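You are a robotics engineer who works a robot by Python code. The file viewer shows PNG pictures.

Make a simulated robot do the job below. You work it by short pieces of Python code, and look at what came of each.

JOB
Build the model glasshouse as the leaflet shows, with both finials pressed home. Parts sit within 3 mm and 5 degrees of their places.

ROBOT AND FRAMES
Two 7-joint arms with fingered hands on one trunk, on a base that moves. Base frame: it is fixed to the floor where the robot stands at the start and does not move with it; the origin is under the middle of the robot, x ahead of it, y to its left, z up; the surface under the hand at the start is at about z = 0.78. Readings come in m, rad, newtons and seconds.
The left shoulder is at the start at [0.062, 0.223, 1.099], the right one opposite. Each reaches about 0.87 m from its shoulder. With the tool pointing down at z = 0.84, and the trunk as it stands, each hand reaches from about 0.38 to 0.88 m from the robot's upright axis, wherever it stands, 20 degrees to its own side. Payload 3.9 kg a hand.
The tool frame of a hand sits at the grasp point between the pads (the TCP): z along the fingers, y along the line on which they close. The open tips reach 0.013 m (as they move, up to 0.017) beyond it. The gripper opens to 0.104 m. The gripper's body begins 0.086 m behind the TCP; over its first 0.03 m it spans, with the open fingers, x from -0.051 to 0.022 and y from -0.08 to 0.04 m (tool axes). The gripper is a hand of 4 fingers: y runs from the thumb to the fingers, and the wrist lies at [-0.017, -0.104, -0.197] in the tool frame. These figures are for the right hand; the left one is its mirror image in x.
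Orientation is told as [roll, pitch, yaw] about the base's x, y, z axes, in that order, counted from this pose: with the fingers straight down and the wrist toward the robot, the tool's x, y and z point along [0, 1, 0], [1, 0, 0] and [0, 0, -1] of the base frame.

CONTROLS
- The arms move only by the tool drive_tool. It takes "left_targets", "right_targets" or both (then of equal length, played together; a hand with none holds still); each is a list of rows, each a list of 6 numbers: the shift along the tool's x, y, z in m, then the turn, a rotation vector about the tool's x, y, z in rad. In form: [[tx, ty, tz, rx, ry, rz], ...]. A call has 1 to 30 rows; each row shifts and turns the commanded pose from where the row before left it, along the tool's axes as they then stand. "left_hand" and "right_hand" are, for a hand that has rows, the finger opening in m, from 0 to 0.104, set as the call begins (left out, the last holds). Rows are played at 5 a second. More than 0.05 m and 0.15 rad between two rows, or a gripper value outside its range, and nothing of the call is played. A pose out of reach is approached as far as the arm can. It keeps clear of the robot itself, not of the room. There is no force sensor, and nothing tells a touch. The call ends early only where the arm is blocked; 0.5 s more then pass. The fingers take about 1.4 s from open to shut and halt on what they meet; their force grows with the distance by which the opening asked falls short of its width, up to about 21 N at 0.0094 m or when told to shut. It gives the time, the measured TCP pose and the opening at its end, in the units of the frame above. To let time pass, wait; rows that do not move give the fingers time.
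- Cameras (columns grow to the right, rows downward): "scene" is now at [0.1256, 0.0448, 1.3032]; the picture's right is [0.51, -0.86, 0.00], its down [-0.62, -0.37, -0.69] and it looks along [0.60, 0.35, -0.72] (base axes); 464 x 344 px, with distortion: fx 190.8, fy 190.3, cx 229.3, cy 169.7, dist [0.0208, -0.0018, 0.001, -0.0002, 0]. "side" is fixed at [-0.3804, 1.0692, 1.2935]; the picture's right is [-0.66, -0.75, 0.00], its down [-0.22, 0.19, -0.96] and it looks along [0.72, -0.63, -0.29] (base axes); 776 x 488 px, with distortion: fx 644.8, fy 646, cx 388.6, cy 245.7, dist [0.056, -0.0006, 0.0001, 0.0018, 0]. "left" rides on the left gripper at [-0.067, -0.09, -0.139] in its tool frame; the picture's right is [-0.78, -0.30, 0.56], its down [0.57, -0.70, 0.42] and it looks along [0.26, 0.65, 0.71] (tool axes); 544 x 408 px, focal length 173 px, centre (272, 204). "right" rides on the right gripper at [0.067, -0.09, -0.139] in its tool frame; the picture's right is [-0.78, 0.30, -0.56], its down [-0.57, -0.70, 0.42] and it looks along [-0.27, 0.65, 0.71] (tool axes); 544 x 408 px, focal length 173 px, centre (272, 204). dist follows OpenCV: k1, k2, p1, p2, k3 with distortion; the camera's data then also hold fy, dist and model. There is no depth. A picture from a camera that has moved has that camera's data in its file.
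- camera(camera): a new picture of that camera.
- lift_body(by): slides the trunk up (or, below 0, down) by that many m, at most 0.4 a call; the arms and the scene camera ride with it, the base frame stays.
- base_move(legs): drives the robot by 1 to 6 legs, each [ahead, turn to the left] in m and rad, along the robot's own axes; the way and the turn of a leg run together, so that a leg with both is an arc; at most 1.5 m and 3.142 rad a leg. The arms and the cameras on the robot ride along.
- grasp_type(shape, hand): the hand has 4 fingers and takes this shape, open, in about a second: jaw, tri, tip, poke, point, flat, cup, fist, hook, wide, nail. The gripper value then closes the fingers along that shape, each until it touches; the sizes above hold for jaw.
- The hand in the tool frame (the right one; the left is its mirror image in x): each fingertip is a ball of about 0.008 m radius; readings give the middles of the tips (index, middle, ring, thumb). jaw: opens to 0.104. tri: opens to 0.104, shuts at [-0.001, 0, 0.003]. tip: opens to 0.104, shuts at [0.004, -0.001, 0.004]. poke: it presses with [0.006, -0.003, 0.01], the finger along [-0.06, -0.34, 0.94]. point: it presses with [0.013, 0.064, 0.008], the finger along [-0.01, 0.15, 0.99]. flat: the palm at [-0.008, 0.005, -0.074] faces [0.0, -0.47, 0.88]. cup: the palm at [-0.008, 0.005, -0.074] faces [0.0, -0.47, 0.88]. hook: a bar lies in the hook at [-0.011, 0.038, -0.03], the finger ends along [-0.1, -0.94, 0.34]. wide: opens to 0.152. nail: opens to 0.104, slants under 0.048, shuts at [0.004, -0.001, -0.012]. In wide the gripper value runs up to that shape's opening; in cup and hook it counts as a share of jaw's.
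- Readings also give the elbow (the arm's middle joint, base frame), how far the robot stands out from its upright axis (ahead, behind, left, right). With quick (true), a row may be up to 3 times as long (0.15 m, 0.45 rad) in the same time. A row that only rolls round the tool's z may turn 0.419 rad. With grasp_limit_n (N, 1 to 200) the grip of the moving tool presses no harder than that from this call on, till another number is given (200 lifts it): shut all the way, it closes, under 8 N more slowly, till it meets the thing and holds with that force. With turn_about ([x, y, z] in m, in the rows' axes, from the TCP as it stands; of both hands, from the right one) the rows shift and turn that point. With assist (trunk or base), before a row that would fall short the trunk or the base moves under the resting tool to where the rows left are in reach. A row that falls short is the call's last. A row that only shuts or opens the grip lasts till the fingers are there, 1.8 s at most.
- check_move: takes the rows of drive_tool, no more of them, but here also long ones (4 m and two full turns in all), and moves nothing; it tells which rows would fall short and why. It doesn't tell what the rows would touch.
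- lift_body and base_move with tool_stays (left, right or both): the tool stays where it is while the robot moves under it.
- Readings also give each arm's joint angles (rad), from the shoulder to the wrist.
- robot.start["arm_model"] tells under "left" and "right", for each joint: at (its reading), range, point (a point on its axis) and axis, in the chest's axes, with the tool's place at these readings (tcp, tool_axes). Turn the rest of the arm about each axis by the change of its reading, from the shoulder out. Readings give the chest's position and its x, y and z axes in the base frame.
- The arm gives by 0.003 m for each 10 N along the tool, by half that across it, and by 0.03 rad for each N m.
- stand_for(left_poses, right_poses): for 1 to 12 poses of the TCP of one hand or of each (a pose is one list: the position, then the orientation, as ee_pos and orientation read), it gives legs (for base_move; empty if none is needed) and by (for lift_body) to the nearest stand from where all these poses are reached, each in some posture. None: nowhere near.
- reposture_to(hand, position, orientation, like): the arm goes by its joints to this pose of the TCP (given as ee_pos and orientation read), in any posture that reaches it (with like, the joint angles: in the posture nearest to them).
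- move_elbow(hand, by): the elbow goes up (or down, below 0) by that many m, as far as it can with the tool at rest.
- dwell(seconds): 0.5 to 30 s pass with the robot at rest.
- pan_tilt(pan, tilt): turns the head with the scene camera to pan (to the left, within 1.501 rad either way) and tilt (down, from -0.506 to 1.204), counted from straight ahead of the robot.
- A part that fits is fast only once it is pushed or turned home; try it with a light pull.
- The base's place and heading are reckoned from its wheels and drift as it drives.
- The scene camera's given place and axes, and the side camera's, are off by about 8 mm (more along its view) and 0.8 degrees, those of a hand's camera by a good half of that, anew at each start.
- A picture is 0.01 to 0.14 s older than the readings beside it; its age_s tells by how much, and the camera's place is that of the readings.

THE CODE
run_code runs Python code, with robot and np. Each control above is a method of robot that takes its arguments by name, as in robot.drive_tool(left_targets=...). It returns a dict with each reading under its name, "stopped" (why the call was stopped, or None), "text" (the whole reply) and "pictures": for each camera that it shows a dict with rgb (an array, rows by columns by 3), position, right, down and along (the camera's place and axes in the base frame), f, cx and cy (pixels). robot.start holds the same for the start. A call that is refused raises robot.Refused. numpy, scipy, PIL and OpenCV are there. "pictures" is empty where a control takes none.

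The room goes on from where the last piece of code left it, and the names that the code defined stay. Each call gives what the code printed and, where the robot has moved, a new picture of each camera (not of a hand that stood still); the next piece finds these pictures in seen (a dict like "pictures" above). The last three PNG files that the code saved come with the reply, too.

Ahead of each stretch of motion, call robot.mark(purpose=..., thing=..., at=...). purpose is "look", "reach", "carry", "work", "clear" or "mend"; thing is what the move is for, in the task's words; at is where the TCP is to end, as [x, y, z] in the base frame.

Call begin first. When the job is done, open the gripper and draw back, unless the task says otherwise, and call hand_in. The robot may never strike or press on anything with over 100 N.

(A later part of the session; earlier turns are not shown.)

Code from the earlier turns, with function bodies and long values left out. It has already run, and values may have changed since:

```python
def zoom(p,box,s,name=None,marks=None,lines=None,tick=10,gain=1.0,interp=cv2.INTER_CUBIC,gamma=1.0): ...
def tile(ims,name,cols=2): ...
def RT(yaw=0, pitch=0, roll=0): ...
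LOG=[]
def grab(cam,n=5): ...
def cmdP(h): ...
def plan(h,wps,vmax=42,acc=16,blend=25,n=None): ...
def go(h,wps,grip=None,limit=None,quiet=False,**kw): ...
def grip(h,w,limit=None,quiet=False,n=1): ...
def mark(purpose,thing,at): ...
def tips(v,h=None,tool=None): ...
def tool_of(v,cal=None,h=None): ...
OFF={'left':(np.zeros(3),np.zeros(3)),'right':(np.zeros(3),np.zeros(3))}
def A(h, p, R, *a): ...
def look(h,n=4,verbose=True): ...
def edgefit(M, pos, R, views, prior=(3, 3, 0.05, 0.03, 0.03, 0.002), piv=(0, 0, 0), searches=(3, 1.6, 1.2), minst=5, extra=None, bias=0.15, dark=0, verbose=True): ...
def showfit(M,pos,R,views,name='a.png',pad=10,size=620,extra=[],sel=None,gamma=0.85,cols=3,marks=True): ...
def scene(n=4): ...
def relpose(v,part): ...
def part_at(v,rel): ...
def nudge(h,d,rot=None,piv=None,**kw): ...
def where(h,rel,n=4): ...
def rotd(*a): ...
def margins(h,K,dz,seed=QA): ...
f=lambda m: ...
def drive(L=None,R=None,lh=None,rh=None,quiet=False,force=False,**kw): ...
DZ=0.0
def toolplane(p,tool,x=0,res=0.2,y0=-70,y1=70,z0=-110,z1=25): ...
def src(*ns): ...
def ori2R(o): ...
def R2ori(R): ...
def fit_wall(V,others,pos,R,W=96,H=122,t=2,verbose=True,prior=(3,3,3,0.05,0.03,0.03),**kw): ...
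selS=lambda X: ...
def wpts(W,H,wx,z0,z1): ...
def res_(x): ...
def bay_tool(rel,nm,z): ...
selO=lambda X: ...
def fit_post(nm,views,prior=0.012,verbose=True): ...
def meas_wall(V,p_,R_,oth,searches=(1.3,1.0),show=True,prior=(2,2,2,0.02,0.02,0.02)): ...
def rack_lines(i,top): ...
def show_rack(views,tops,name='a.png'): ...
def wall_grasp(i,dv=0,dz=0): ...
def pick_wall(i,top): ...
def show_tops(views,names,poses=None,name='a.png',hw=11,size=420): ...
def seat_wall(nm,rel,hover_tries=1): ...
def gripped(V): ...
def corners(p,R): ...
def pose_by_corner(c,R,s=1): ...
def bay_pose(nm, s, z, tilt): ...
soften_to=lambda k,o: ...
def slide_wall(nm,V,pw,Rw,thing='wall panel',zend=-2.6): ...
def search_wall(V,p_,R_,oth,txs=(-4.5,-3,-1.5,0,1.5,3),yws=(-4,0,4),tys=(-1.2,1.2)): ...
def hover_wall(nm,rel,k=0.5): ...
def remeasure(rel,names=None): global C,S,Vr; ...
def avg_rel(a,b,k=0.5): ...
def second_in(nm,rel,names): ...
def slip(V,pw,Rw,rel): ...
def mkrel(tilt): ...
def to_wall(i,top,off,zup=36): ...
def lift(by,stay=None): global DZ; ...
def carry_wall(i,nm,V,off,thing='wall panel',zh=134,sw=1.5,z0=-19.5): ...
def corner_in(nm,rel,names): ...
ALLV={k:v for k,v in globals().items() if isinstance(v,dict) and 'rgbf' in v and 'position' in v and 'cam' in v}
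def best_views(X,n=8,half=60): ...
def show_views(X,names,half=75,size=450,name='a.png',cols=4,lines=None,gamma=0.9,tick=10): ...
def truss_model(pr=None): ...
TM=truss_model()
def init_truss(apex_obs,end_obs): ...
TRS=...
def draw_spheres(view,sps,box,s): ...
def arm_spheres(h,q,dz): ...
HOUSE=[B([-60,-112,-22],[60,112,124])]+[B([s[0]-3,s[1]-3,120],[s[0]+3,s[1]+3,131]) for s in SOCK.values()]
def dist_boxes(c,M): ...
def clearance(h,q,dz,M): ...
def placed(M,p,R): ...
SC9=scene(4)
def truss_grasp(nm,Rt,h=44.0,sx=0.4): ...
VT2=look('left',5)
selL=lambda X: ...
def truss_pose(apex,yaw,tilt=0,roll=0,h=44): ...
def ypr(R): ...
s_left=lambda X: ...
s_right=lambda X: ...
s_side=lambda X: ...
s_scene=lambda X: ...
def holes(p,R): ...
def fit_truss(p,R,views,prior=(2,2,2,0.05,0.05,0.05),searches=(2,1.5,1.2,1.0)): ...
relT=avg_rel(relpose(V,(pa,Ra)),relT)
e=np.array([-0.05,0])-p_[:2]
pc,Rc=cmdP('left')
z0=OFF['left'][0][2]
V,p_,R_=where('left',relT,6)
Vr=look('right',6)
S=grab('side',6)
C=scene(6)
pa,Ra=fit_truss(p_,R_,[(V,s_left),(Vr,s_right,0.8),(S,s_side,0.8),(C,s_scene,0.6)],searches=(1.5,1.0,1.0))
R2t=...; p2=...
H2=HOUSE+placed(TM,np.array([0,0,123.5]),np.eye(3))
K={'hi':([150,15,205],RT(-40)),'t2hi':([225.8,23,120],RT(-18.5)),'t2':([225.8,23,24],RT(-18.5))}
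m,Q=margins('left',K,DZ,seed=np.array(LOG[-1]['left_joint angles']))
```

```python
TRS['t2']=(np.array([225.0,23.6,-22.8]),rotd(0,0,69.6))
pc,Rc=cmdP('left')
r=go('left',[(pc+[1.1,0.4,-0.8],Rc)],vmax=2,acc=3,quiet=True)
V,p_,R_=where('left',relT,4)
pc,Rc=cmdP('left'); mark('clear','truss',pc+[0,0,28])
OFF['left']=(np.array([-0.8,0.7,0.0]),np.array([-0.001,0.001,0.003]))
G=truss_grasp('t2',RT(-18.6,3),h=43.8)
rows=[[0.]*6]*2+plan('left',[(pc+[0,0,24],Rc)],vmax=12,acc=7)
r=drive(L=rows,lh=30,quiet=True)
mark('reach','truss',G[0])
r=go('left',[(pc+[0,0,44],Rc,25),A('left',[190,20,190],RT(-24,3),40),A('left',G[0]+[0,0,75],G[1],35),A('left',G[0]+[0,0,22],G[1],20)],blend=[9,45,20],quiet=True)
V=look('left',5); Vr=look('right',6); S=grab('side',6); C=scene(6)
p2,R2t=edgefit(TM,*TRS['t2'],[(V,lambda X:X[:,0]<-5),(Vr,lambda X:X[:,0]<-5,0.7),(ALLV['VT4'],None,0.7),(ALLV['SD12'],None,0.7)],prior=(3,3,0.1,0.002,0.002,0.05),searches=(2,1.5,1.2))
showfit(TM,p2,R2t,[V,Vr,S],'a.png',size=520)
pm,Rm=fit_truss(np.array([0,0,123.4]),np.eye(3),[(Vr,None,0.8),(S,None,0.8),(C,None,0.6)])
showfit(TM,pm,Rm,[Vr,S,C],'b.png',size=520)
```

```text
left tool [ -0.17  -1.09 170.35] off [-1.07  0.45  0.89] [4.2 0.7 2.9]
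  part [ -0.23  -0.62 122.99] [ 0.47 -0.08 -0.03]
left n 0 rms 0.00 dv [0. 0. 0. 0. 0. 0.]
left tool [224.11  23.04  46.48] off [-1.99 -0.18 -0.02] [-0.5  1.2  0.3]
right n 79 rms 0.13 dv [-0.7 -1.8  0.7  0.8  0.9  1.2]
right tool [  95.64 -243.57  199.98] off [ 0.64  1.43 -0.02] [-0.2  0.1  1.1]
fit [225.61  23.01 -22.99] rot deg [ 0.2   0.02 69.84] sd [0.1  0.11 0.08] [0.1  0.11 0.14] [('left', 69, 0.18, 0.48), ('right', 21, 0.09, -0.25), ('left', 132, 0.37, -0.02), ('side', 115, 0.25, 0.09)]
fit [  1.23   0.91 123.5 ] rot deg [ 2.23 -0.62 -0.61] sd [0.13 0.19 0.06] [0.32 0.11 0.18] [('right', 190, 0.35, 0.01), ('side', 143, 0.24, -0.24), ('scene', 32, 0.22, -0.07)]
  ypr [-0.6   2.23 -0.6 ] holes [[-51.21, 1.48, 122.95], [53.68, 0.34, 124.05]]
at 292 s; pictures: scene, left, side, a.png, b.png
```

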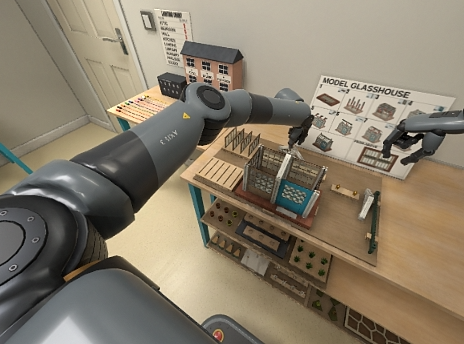

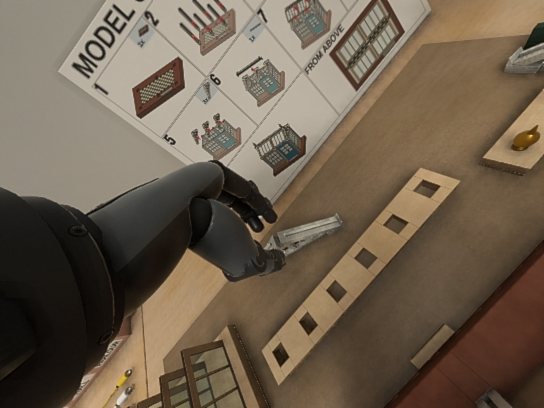

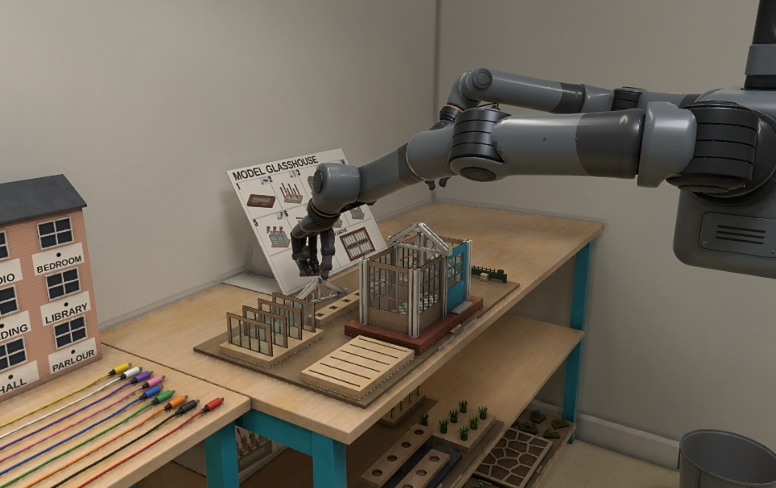

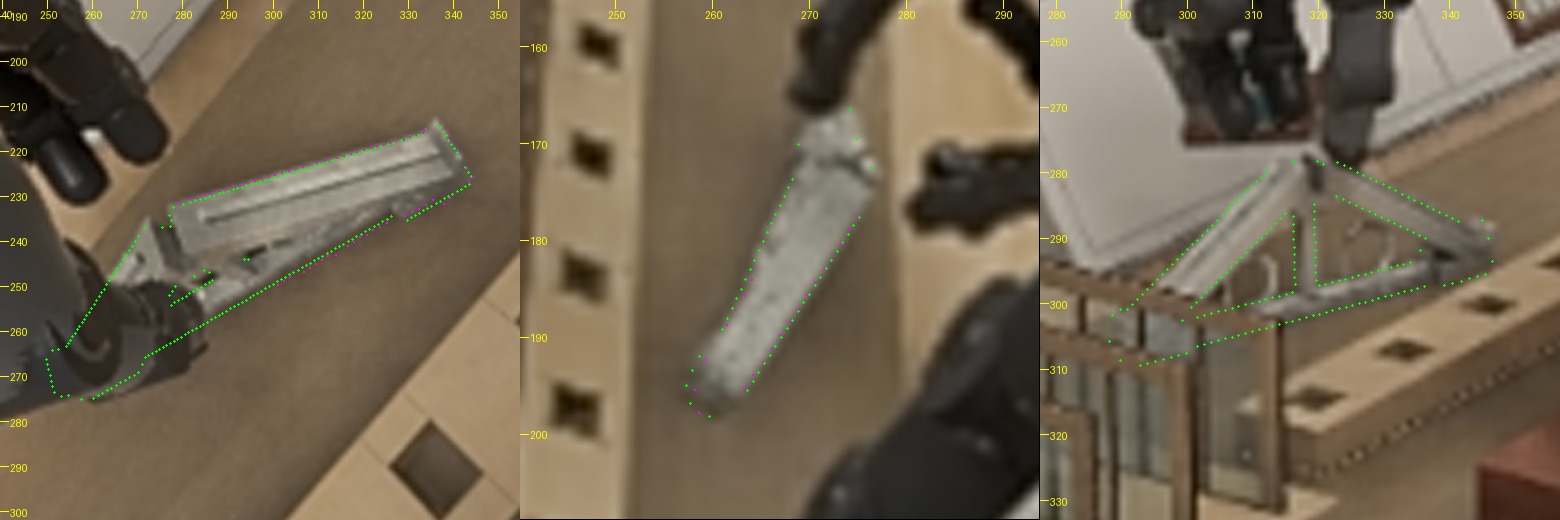

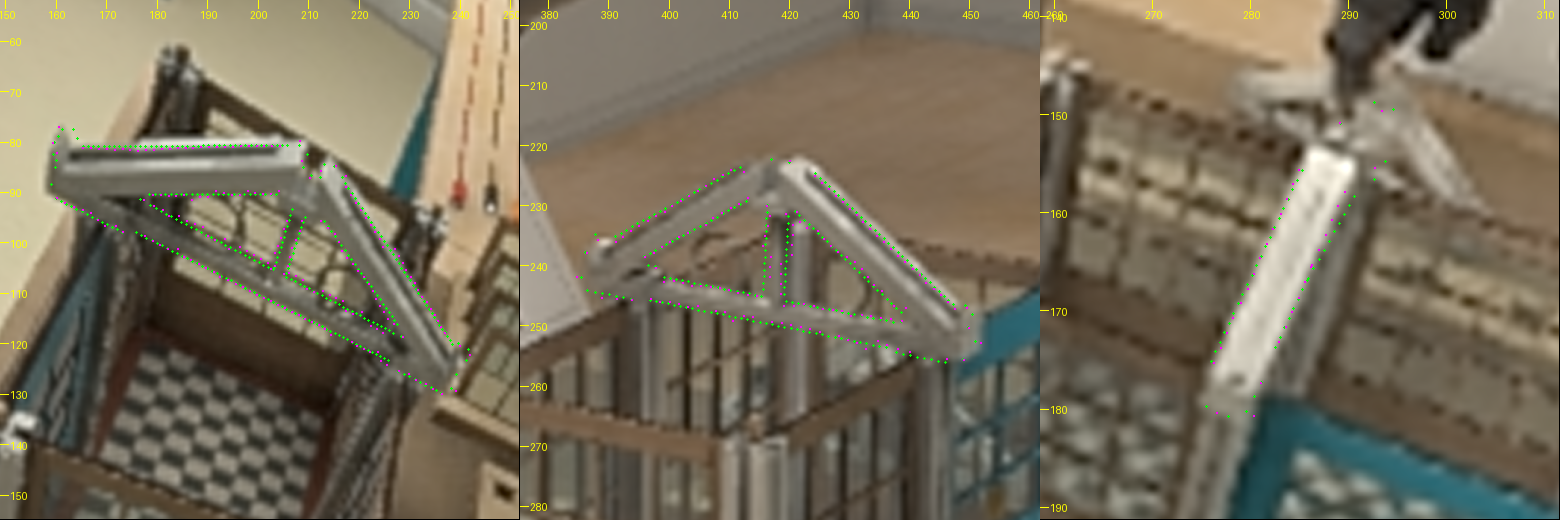

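```python
ALLV['VT5']=V
p2,R2t=edgefit(TM,p2,R2t,[(V,lambda X:X[:,0]<-5)],prior=(2,2,0.1,0.002,0.002,0.01),searches=(1.5,1.2,1.0))
TRS['t2']=(np.r_[p2[:2],-22.8],rotd(0,0,ypr(R2t)[0]))
G=truss_grasp('t2',RT(-18.4,3),h=43.8); print(G[0])
rows=plan('left',[A('left',*G)],vmax=8,acc=6)
r=drive(L=rows,quiet=True)
V=look('left',4); print(np.round(tips(V),1))
e=G[0]-tool_of(V)[0]; print(e)
pc,Rc=cmdP('left')
rows=plan('left',[(pc+0.7*e,Rc)],n=2)+[[0.]*6]*3
r=drive(L=rows,lh=0,grasp_limit_n=12,quiet=True); print('grip',r['left_grip_width'],r['left_fingertips'])
V=look('left',5); Vr=look('right',5); S=grab('side',5)
p_,R_=fit_truss(*TRS['t2'],[(V,s_left),(Vr,lambda X:X[:,0]<-14,0.6),(S,lambda X:(X[:,0]<25)&((np.abs(X[:,0])>20)|(X[:,2]<25)),0.6)],searches=(2.5,1.5,1.2,1.0))
showfit(TM,p_,R_,[V,Vr,S],'a.png',size=560)
```

```text
fit [226.11  22.8  -22.98] rot deg [ 0.28  0.05 69.21] sd [0.15 0.15 0.1 ] [0.11 0.11 0.19] [('left', 62, 0.06, 0.41)]
[226.409   23.1205  24.4952]
left n 0 rms 0.00 dv [0. 0. 0. 0. 0. 0.]
left tool [227.28  23.23  22.56] off [-1.12 -0.08 -1.96] [0.1 3.8 3.1]
[[245.2   7.3  17.1]
 [251.9  26.7  17.4]
 [232.7  52.7  77.1]
 [203.7  31.   21.5]]
[-0.8758 -0.1046  1.9382]
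grip 0.0056 [[-0.0071, 0.0074, 0.0042], [0.0104, 0.0085, 0.0032], [0.031, -0.0065, -0.0618], [-0.0001, -0.01, 0.0019]]
left n 0 rms 0.00 dv [0. 0. 0. 0. 0. 0.]
left tool [227.05  23.45  27.15] off [-0.74  0.22  1.28] [-1.1  1.4  2.5]
right n 80 rms 0.13 dv [-0.2 -1.3  0.7  0.6  0.9  0.6]
right tool [  95.06 -243.85  200.5 ] off [0.06 1.15 0.5 ] [-0.4 -0.1  1.2]
fit [226.92  23.22 -23.55] rot deg [-3.46 -3.29 67.76] sd [0.25 0.24 0.25] [0.4  0.37 0.21] [('left', 66, 0.04, -0.1), ('right', 18, 0.27, -0.22), ('side', 67, 0.34, 0.01)]
  ypr [67.77 -4.43 -0.76] holes [[207.12, -25.35, -24.25], [246.71, 71.79, -22.86]]
at 295 s; pictures: scene, left, side, a.png
```

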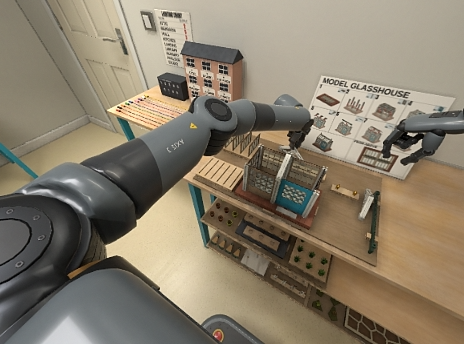

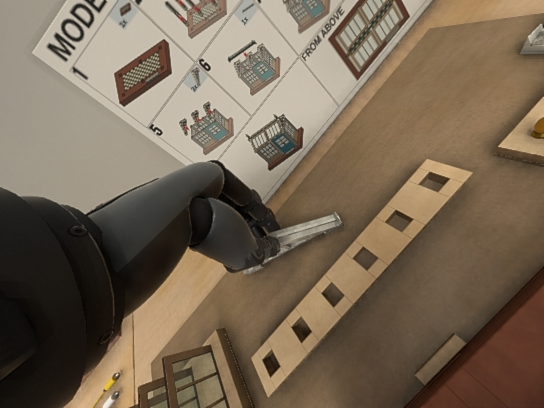

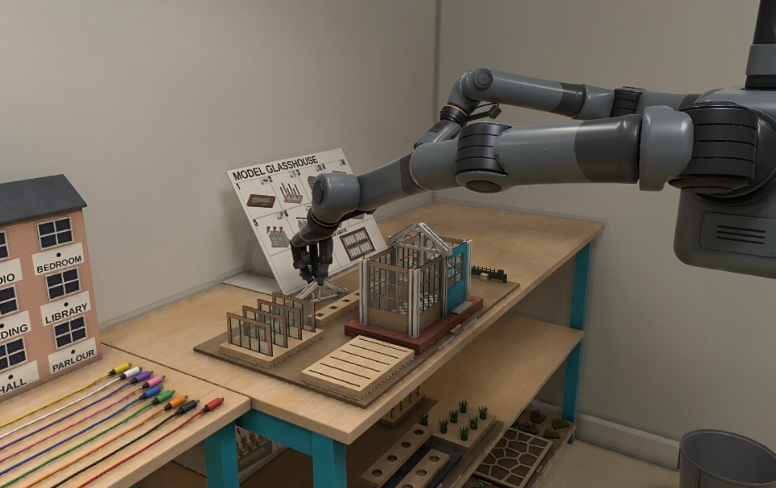

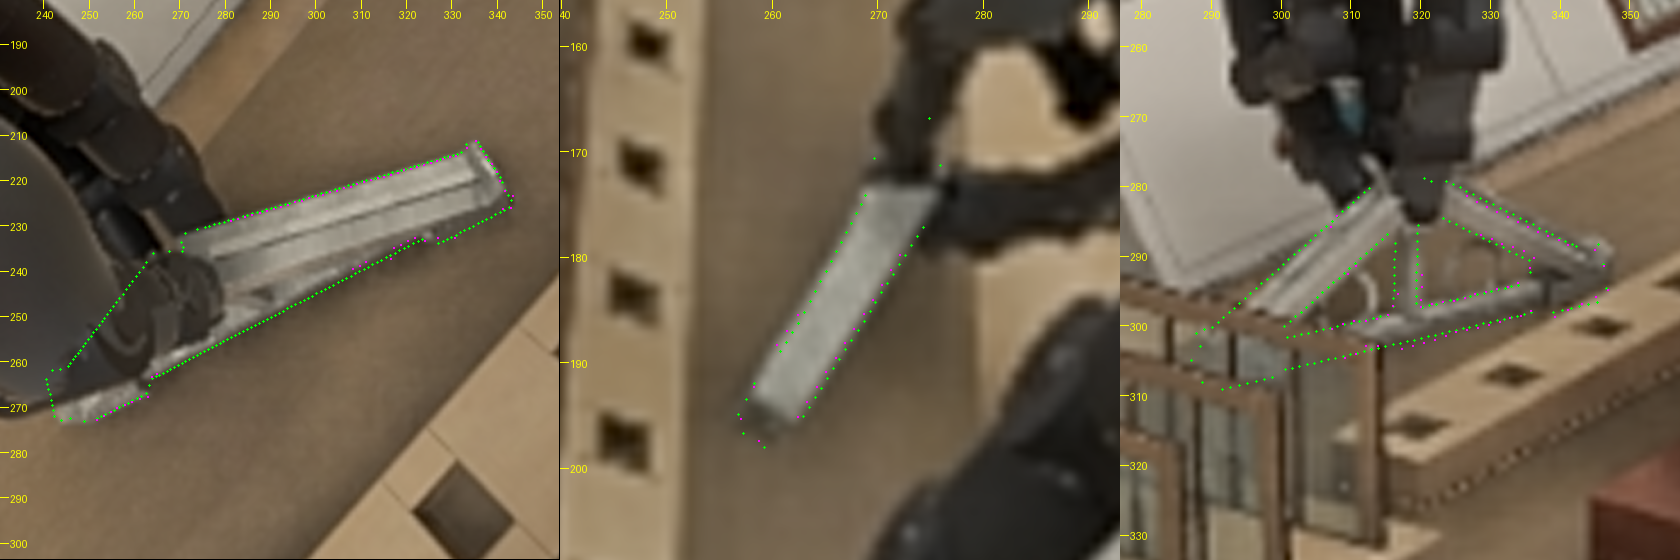

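```python
print(np.round((tips(V)-p_)@R_,1))
print(np.round((tips(ALLV['VT4'])-part_at(ALLV['VT4'],relT)[0])@part_at(ALLV['VT4'],relT)[1],1))
for L_ in LOG[-4:]: print(L_['left_ee_pos'],L_['left_orientation'],np.round(L_['cmd']['left'][0],1) if 'cmd' in L_ else None, L_['left_fingertips'])
tile([zoom(V,(235,185,335,275),8,gamma=0.6),zoom(VT2,(235,185,335,275),8,gamma=0.6)],'b.png',2)
tile([zoom(Vr,(255,155,295,195),16,gamma=0.6),zoom(S,(295,255,345,305),13,gamma=0.6)],'c.png',2)
```

```text
[[ -5.7 -11.2  45.5]
 [ 11.8 -11.2  46.2]
 [ 32.5  -3.4 112.4]
 [  0.1   6.2  50. ]]
[[ -7.8 -10.7  42.8]
 [ 11.1 -11.4  42.3]
 [ 32.1  -0.7 112. ]
 [ -0.3  13.9  45.9]]
[0.4672, 0.2546, 1.0024] [-0.02, 0.101, -1.246] [ 467.   254.7 1005.4] [[-0.0095, 0.0223, 0.0042], [0.011, 0.0225, 0.0039], [0.0297, -0.0071, -0.0542], [0.0, -0.0247, 0.0024]]
[0.6736, 0.3428, 0.8585] [0.0, 0.053, -0.038] [675.7 342.7 858.4] [[-0.0095, 0.0223, 0.0042], [0.011, 0.0225, 0.0039], [0.0297, -0.0071, -0.0542], [0.0, -0.0247, 0.0024]]
[0.676, 0.3431, 0.8343] [0.0, 0.055, -0.029] [677.9 343.5 836.4] [[-0.0095, 0.0223, 0.0042], [0.011, 0.0225, 0.0039], [0.0297, -0.0071, -0.0542], [0.0, -0.0247, 0.0024]]
[0.6762, 0.3431, 0.8386] [-0.001, 0.053, -0.03] [677.3 343.2 837.8] [[-0.0071, 0.0074, 0.0042], [0.0104, 0.0085, 0.0032], [0.031, -0.0065, -0.0618], [-0.0001, -0.01, 0.0019]]
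at 295 s; pictures: b.png, c.png
```

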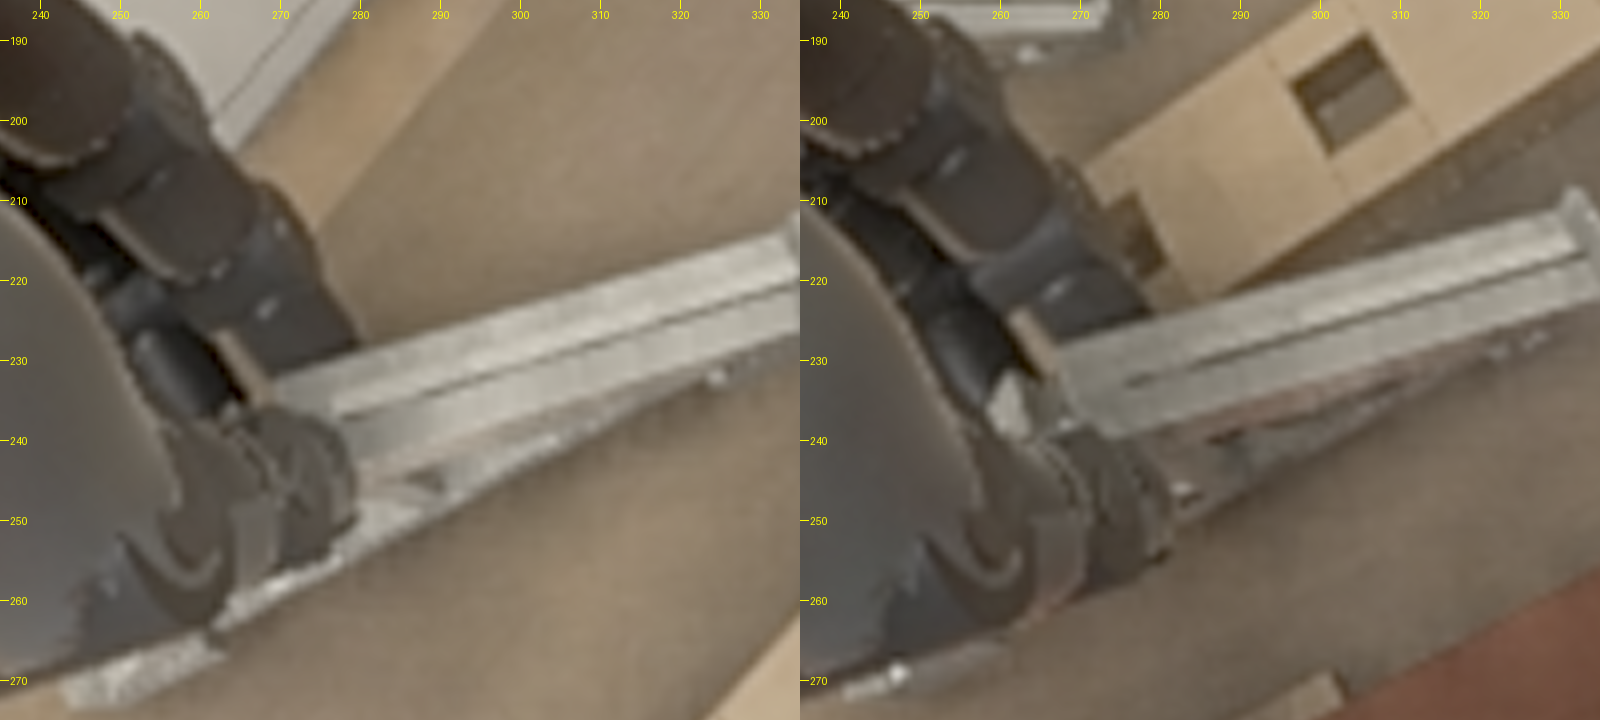

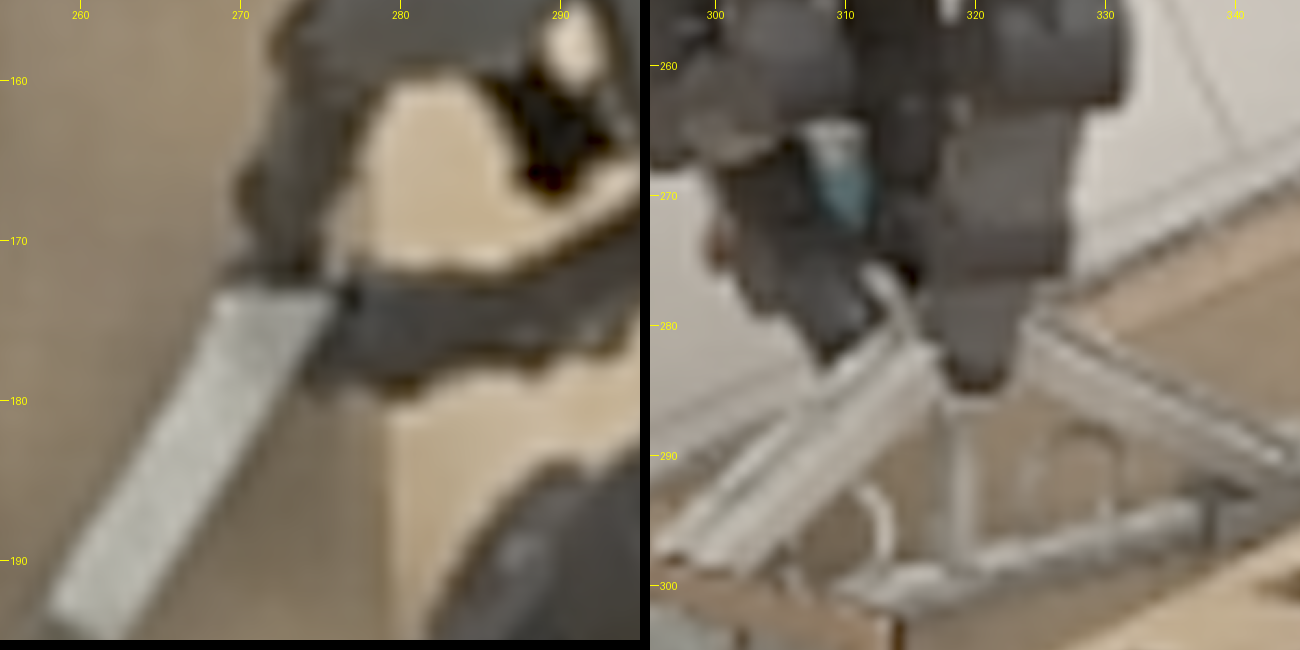

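```python
pc,Rc=cmdP('left'); mark('mend','truss',pc+[0,0,-3])
rows=[[0.]*6]*2+plan('left',[(pc+[0,0,-2.6],Rc)],n=2)
r=drive(L=rows,lh=26,quiet=True)
V=look('left',5)
p2,R2t=edgefit(TM,*TRS['t2'],[(V,lambda X:X[:,0]<-8)],prior=(3,3,0.1,0.002,0.002,0.05),searches=(2.5,1.5,1.2,1.0))
print(np.round((tips(V)-p2)@R2t,1))
showfit(TM,p2,R2t,[V],'a.png',size=800)
```

```text
left n 0 rms 0.00 dv [0. 0. 0. 0. 0. 0.]
left tool [225.57  22.53  25.65] off [-2.22 -0.7   2.38] [1.3 3.4 3. ]
fit [228.42  20.71 -22.8 ] rot deg [ 0.02  0.01 64.1 ] sd [0.22 0.17 0.1 ] [0.11 0.11 0.24] [('left', 48, 0.43, 0.1)]
[[ -6.  -18.1  43.9]
 [ 14.5 -15.6  44. ]
 [ 29.6  11.8 102.9]
 [ -3.3  29.7  46.4]]
at 298 s; pictures: scene, left, side, a.png
```

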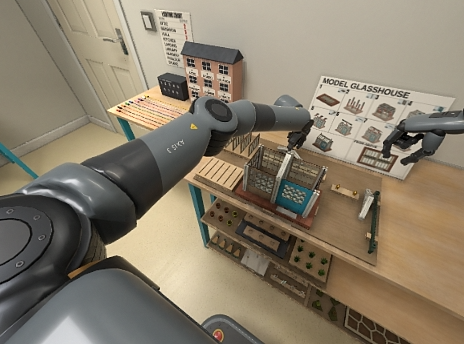

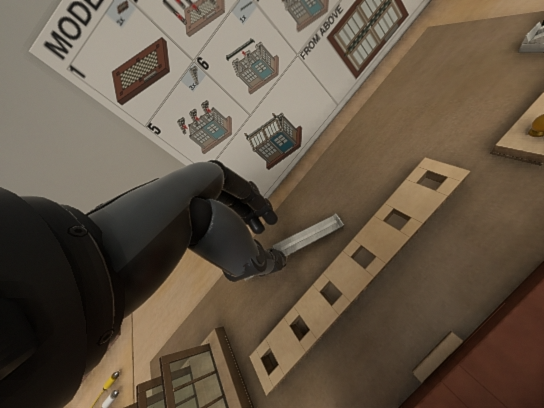

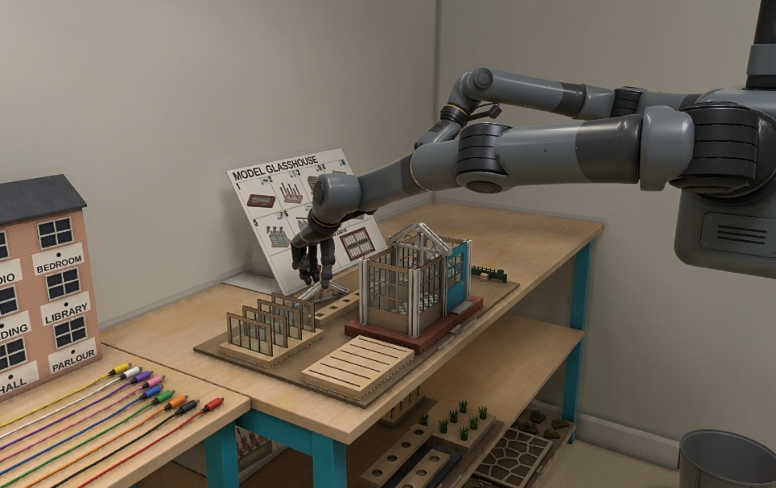

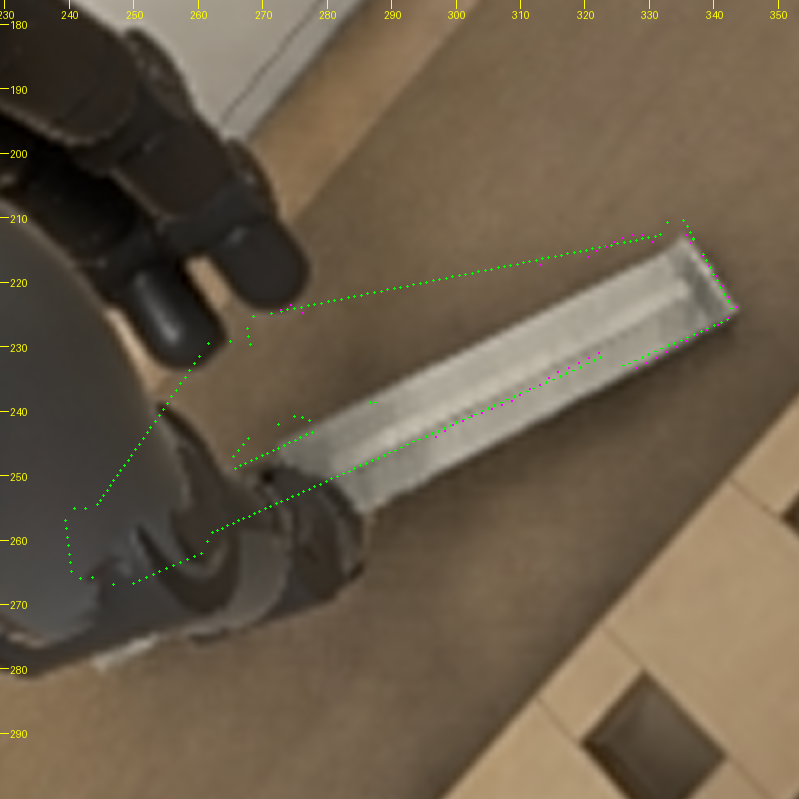

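```python
Vr=look('right',5); S=grab('side',5)
best=None
for t0 in (-14,-18,-22):
    R_=rotd(0,0,68.5)@rotd(t0,0,0); edge=np.array([226.5,23.0,-22.8])+rotd(0,0,68.5)@[0,7,0]; p_=edge-R_@[0,7,0]
    p_,R_=edgefit(TM,p_,R_,[(V,lambda X:X[:,0]<-16),(Vr,lambda X:X[:,0]<-14,0.6),(S,lambda X:(X[:,0]<25)&((np.abs(X[:,0])>20)|(X[:,2]<25)),0.6)],prior=(2,2,1,0.08,0.08,0.08),searches=(2.5,1.5,1.2,1.0),piv=(0,7,0)); print(ypr(R_)); print(np.round((tips(V)-p_)@R_,1))
    if t0==-18: best=(p_,R_)
showfit(TM,*best,[V,Vr,S],'a.png',size=560)
tile([zoom(Vr,(245,150,295,200),13,gamma=0.6),zoom(S,(295,255,345,305),13,gamma=0.6)],'c.png',2)
print(V['read']['left_fingertips'])
```

```text
right n 81 rms 0.14 dv [-0.2 -1.7 -0.  -0.3  0.9  1.9]
right tool [  94.4  -243.82  201.76] off [-0.6   1.18  1.76] [-1.6 -1.4  1.8]
fit [230.44  18.83 -22.17] rot deg [-12.83  -4.84  60.89] sd [0.29 0.21 0.27] [0.51 0.53 0.38] [('left', 42, 0.4, -0.17), ('right', 14, 0.6, -0.1), ('side', 58, 0.35, 0.03)]
[ 61.43 -12.88   2.29]
[[ -6.  -24.9  38.5]
 [ 14.3 -21.6  40.2]
 [ 25.5  -7.4 104.3]
 [ -6.1  21.1  51.6]]
fit [225.86  21.45 -20.07] rot deg [-16.63 -10.08  64.83] sd [0.51 0.21 0.28] [0.56 0.47 0.51] [('left', 66, 0.36, -0.08), ('right', 17, 0.69, -0.05), ('side', 59, 0.35, -0.06)]
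[ 65.5  -18.41   0.5 ]
[[ -6.3 -32.5  32.5]
 [ 14.2 -30.7  33.4]
 [ 29.4 -23.7  98. ]
 [ -2.7  11.9  50. ]]
fit [225.07  22.42 -19.  ] rot deg [-18.91 -13.45  66.18] sd [0.69 0.42 0.37] [0.66 0.57 0.61] [('left', 79, 0.04, 0.09), ('right', 18, 0.37, 0.21), ('side', 52, 0.33, -0.06)]
[ 66.89 -21.9   -0.77]
[[ -6.7 -34.9  29.3]
 [ 13.8 -33.6  29.7]
 [ 31.1 -30.9  94. ]
 [ -1.5   8.3  49.3]]
[[-0.0092, 0.0206, 0.0034], [0.0114, 0.0209, 0.0033], [0.0301, -0.0074, -0.0541], [-0.0002, -0.0264, 0.0035]]
at 298 s; pictures: a.png, c.png
```

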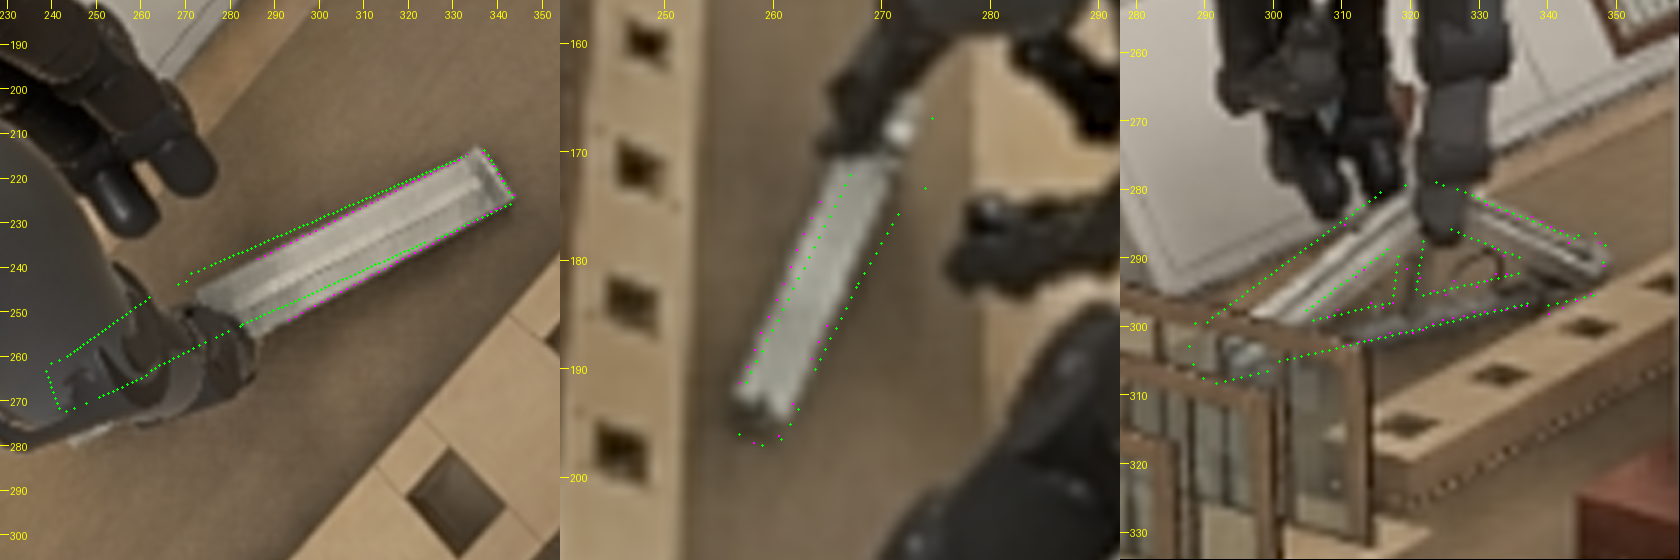

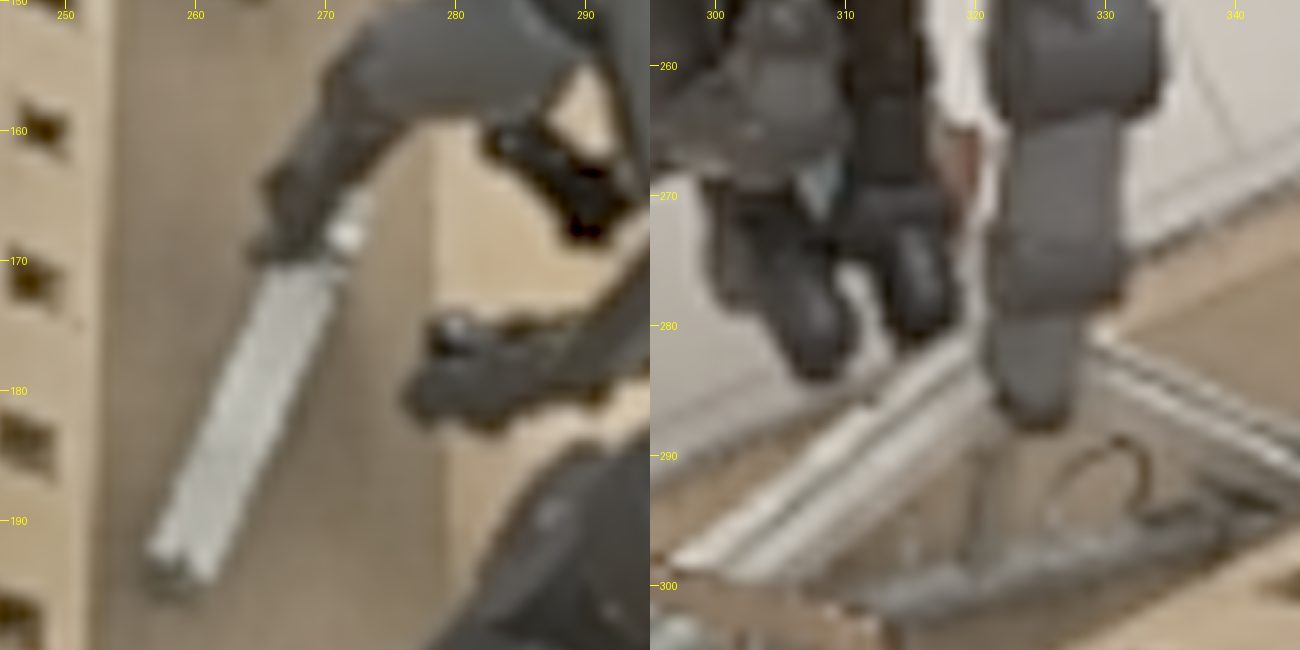

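```python
pc,Rc=cmdP('left'); mark('mend','truss',pc+[0,0,6])
rows=plan('left',[(pc+[0,0,5.5],Rc)],n=3)+[[0.]*6]*1
r=drive(L=rows,lh=7,grasp_limit_n=12,quiet=True); print(r['left_grip_width'],r['left_fingertips'])
V=look('left',5); Vr=look('right',5); S=grab('side',5)
vs=lambda:[(V,lambda X:(X[:,0]<-16)|((X[:,0]>45)&(X[:,2]<0.5))),(Vr,lambda X:X[:,0]<-14,0.6),(S,lambda X:(X[:,0]<25)&((np.abs(X[:,0])>20)|(X[:,2]<25)),0.6)]
for t0 in (0,-5,-10):
    R_=rotd(0,0,67.5)@rotd(t0,0,0); edge=np.array([226.8,22.5,-22.8])+rotd(0,0,67.5)@[0,7,0]; p_=edge-R_@[0,7,0]
    p_,R_=edgefit(TM,p_,R_,vs(),prior=(2,2,1,0.08,0.08,0.08),searches=(2.5,1.5,1.2,1.0),piv=(0,7,0)); print(ypr(R_)); print(np.round((tips(V)-p_)@R_,1))
    if t0==-5: best=(p_,R_)
showfit(TM,*best,[V,Vr,S],'a.png',size=560)
```

```text
0.0096 [[-0.008, 0.0089, 0.0033], [0.0107, 0.0112, 0.0023], [0.03, -0.0071, -0.0603], [-0.0006, -0.009, 0.0006]]
left n 0 rms 0.00 dv [0. 0. 0. 0. 0. 0.]
left tool [227.05  22.8   27.22] off [-0.74 -0.43 -1.55] [0.4 2.6 2.6]
right n 79 rms 0.14 dv [-0.6 -1.5  0.8  0.5  0.9  0.9]
right tool [  95.46 -243.77  200.49] off [0.46 1.23 0.49] [-0.6 -0.4  1.3]
fit [227.32  22.67 -23.48] rot deg [-1.37 -3.99 67.34] sd [0.2  0.16 0.24] [0.42 0.43 0.24] [('left', 68, 0.09, -0.25), ('right', 18, 0.4, -0.28), ('side', 66, 0.33, -0.15)]
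[67.3  -3.17 -2.42]
[[ -5.3 -11.6  46.6]
 [ 13.5 -12.5  46.7]
 [ 34.3   0.3 110.1]
 [  0.9   6.4  51. ]]
fit [227.29  22.55 -23.48] rot deg [-1.54 -3.66 67.16] sd [0.19 0.16 0.24] [0.41 0.42 0.25] [('left', 69, 0.08, -0.27), ('right', 18, 0.37, -0.28), ('side', 68, 0.35, -0.17)]
[67.13 -3.12 -2.07]
[[ -5.5 -11.5  46.6]
 [ 13.4 -12.4  46.7]
 [ 33.7   0.5 110.4]
 [  0.7   6.5  51. ]]
fit [227.55  22.77 -23.54] rot deg [-8.28 -8.13 67.8 ] sd [0.19 0.13 0.23] [0.33 0.38 0.2 ] [('left', 64, 0.26, 0.01), ('right', 22, 0.36, 0.03), ('side', 62, 0.43, -0.13)]
[ 67.82 -10.75  -2.01]
[[ -6.  -17.4  44.8]
 [ 12.8 -18.6  44.8]
 [ 33.3 -14.5 109.5]
 [  0.4  -0.2  51.5]]
at 299 s; pictures: scene, left, side, a.png
```

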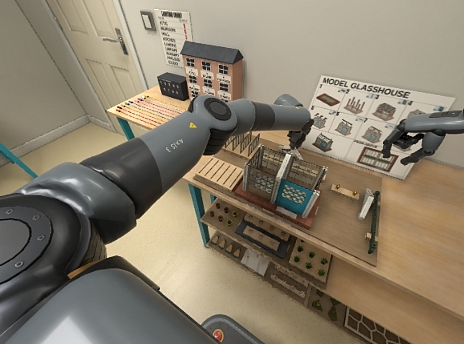

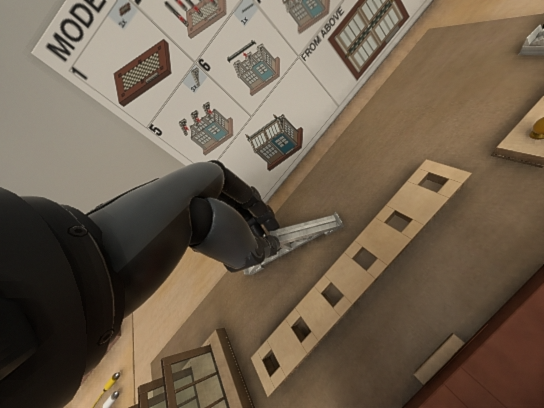

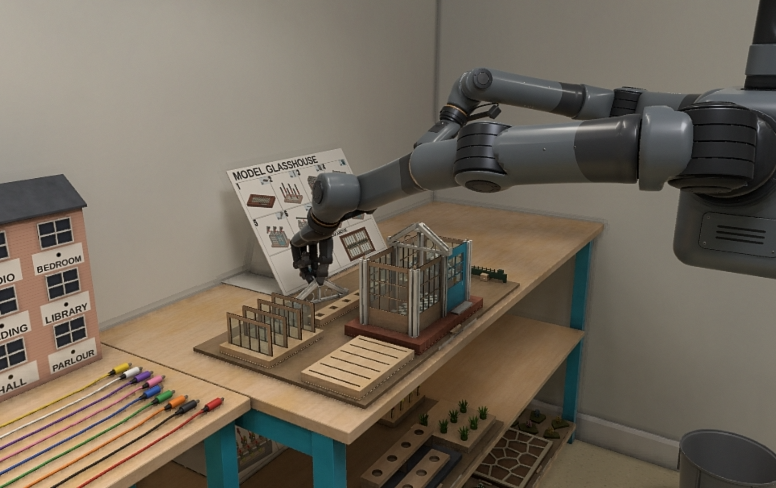

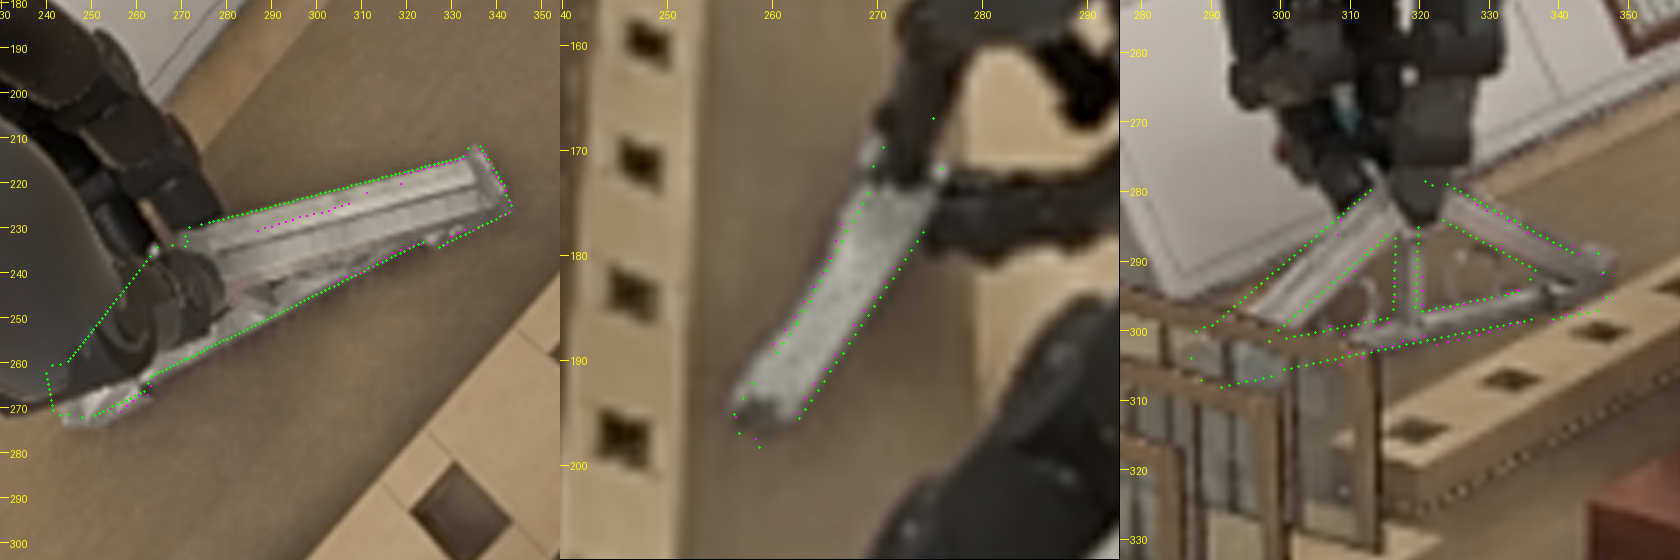

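```python
pc,Rc=cmdP('left'); mark('mend','truss',pc+[0,0,9])
rows=[[0.]*6]*1+plan('left',[(pc+[0.3,0,9],Rc)],vmax=3,acc=3)
r=drive(L=rows,lh=12,quiet=True); print(r['left_grip_width'],r['left_fingertips'])
V=look('left',5); Vr=look('right',5); S=grab('side',5)
for t0 in (0,):
    R_=rotd(0,0,67.5)@rotd(t0,0,0); edge=np.array([226.8,22.5,-22.8])+rotd(0,0,67.5)@[0,7,0]; p_=edge-R_@[0,7,0]
    p_,R_=edgefit(TM,p_,R_,vs(),prior=(2,2,3,0.08,0.08,0.08),searches=(2.5,1.5,1.2,1.0),piv=(0,7,0)); print(ypr(R_)); print(np.round((tips(V)-p_)@R_,1))
showfit(TM,p_,R_,[V,Vr,S],'a.png',size=560)
```

```text
0.012 [[-0.0092, 0.0108, 0.0032], [0.0107, 0.0112, 0.0023], [0.03, -0.0071, -0.0603], [0.0003, -0.0096, 0.0016]]
left n 0 rms 0.00 dv [0. 0. 0. 0. 0. 0.]
left tool [226.4   22.05  35.39] off [-1.69 -1.18 -2.38] [0.6 2.3 3.1]
right n 79 rms 0.12 dv [-0.7 -1.5  0.9  0.7  0.8  1.3]
right tool [  95.68 -243.7   200.02] off [0.68 1.3  0.02] [-0.2  0.1  1.1]
fit [228.58  21.43 -25.78] rot deg [-1.23 -1.2  68.8 ] sd [0.17 0.16 0.25] [0.39 0.41 0.19] [('left', 70, 0.07, 0.03), ('right', 11, 0.66, 0.12), ('side', 59, 0.22, -0.19)]
[68.8  -1.59 -0.28]
[[ -8.6 -10.4  57.2]
 [ 11.3  -9.8  58. ]
 [ 30.1   4.3 121.8]
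 [ -0.1  10.3  60.4]]
at 301 s; pictures: scene, left, side, a.png
```

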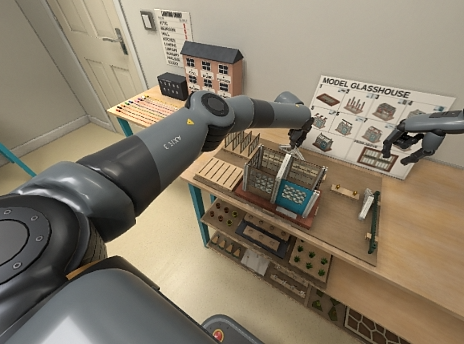

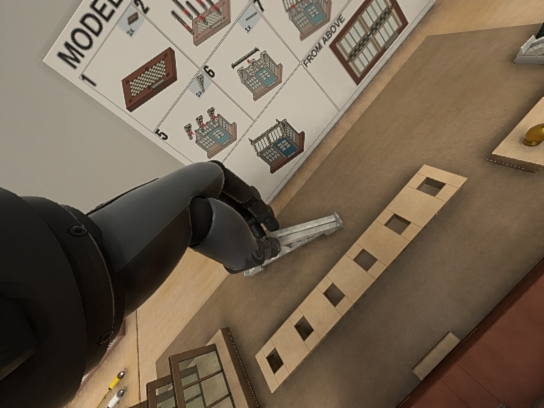

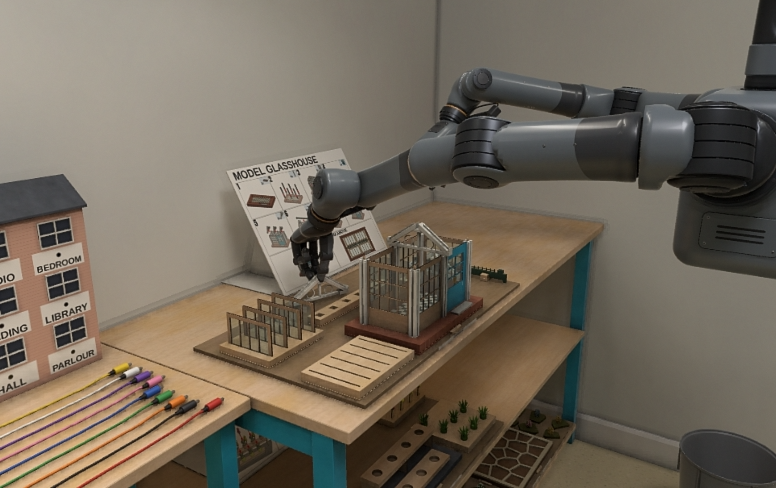

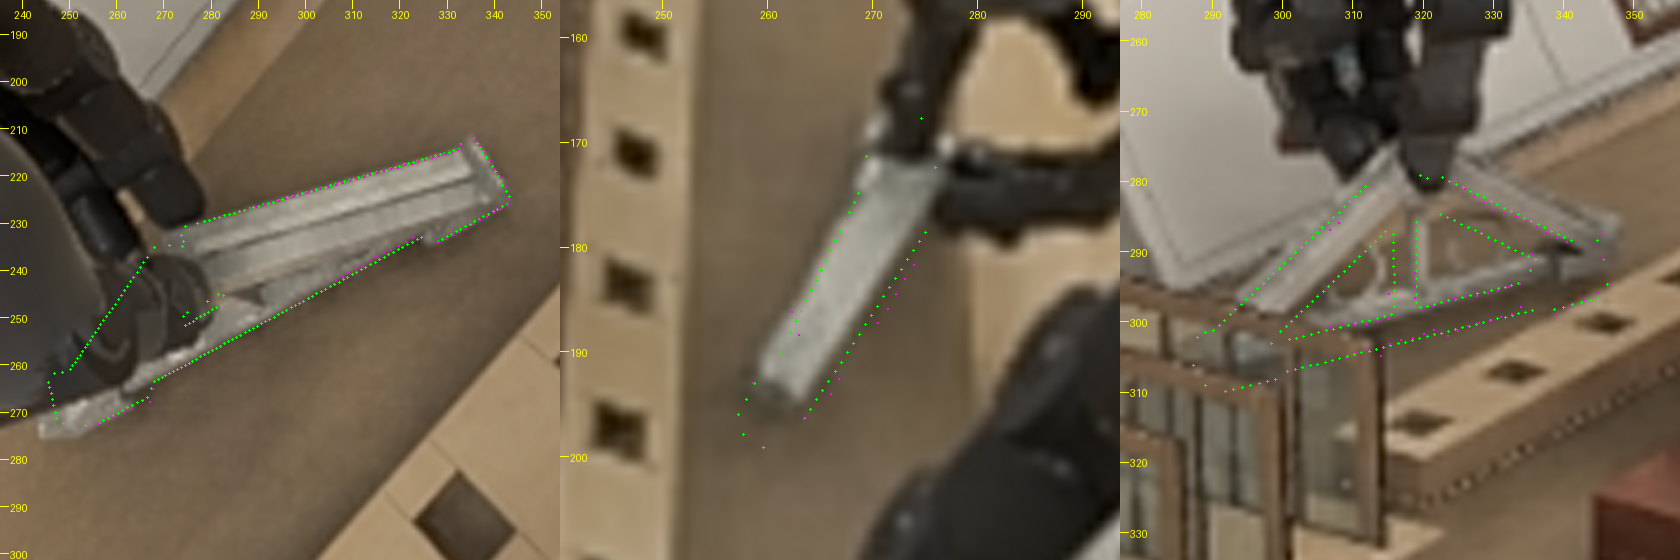

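```python
pc,Rc=cmdP('left'); mark('mend','truss',pc+[0,0,-8])
r=go('left',[(pc+[0,0,-8.0],Rc)],vmax=4,acc=3,quiet=True)
V=look('left',4)
r=grip('left',21,quiet=True,n=2); print(r['left_grip_width'],r['left_fingertips'])
V=look('left',5); Vr=look('right',5); S=grab('side',5)
for t0 in (0,-6):
    R_=rotd(0,0,67.5)@rotd(t0,0,0); edge=np.array([226.8,22.5,-22.8])+rotd(0,0,67.5)@[0,7,0]; p_=edge-R_@[0,7,0]
    p_,R_=edgefit(TM,p_,R_,vs(),prior=(2,2,1,0.08,0.08,0.08),searches=(2.5,1.5,1.2,1.0),piv=(0,7,0)); print(ypr(R_)); print(np.round((tips(V)-p_)@R_,1))
showfit(TM,p_,R_,[V,Vr,S],'a.png',size=560)
tile([zoom(V,(235,185,355,285),7,gamma=0.6),zoom(Vr,(245,150,295,200),14,gamma=0.6)],'c.png',2)
```

```text
left n 0 rms 0.00 dv [0. 0. 0. 0. 0. 0.]
left tool [226.71  21.02  28.59] off [-1.38 -2.21 -1.18] [0.3 2.2 2.4]
0.0203 [[-0.008, 0.0145, 0.0032], [0.0106, 0.0156, 0.0017], [0.03, -0.0071, -0.0603], [0.0001, -0.0164, 0.0023]]
left n 0 rms 0.00 dv [0. 0. 0. 0. 0. 0.]
left tool [226.52  20.98  28.33] off [-1.57 -2.24 -1.44] [0.4 2.4 2.5]
right n 80 rms 0.13 dv [-0.5 -1.3  0.8  0.8  0.7  1.3]
right tool [  95.54 -243.99  200.24] off [0.54 1.01 0.24] [-0.1  0.   1.3]
fit [225.94  20.2  -23.62] rot deg [-7.16 -4.42 67.1 ] sd [0.17 0.14 0.22] [0.33 0.34 0.16] [('left', 69, 0.05, -0.16), ('right', 24, 0.36, -0.13), ('side', 64, 0.41, -0.13)]
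[67.23 -7.94  0.27]
[[ -6.1 -21.6  45.4]
 [ 12.5 -21.5  47. ]
 [ 30.   -9.6 112.4]
 [ -0.5   9.1  52.3]]
fit [225.95  20.2  -23.61] rot deg [-7.19 -4.44 67.09] sd [0.17 0.14 0.22] [0.32 0.34 0.18] [('left', 69, 0.05, -0.15), ('right', 24, 0.35, -0.13), ('side', 64, 0.42, -0.13)]
[67.22 -7.96  0.27]
[[ -6.1 -21.6  45.4]
 [ 12.5 -21.5  46.9]
 [ 30.   -9.7 112.4]
 [ -0.5   9.1  52.3]]
at 303 s; pictures: scene, left, side, a.png, c.png
```

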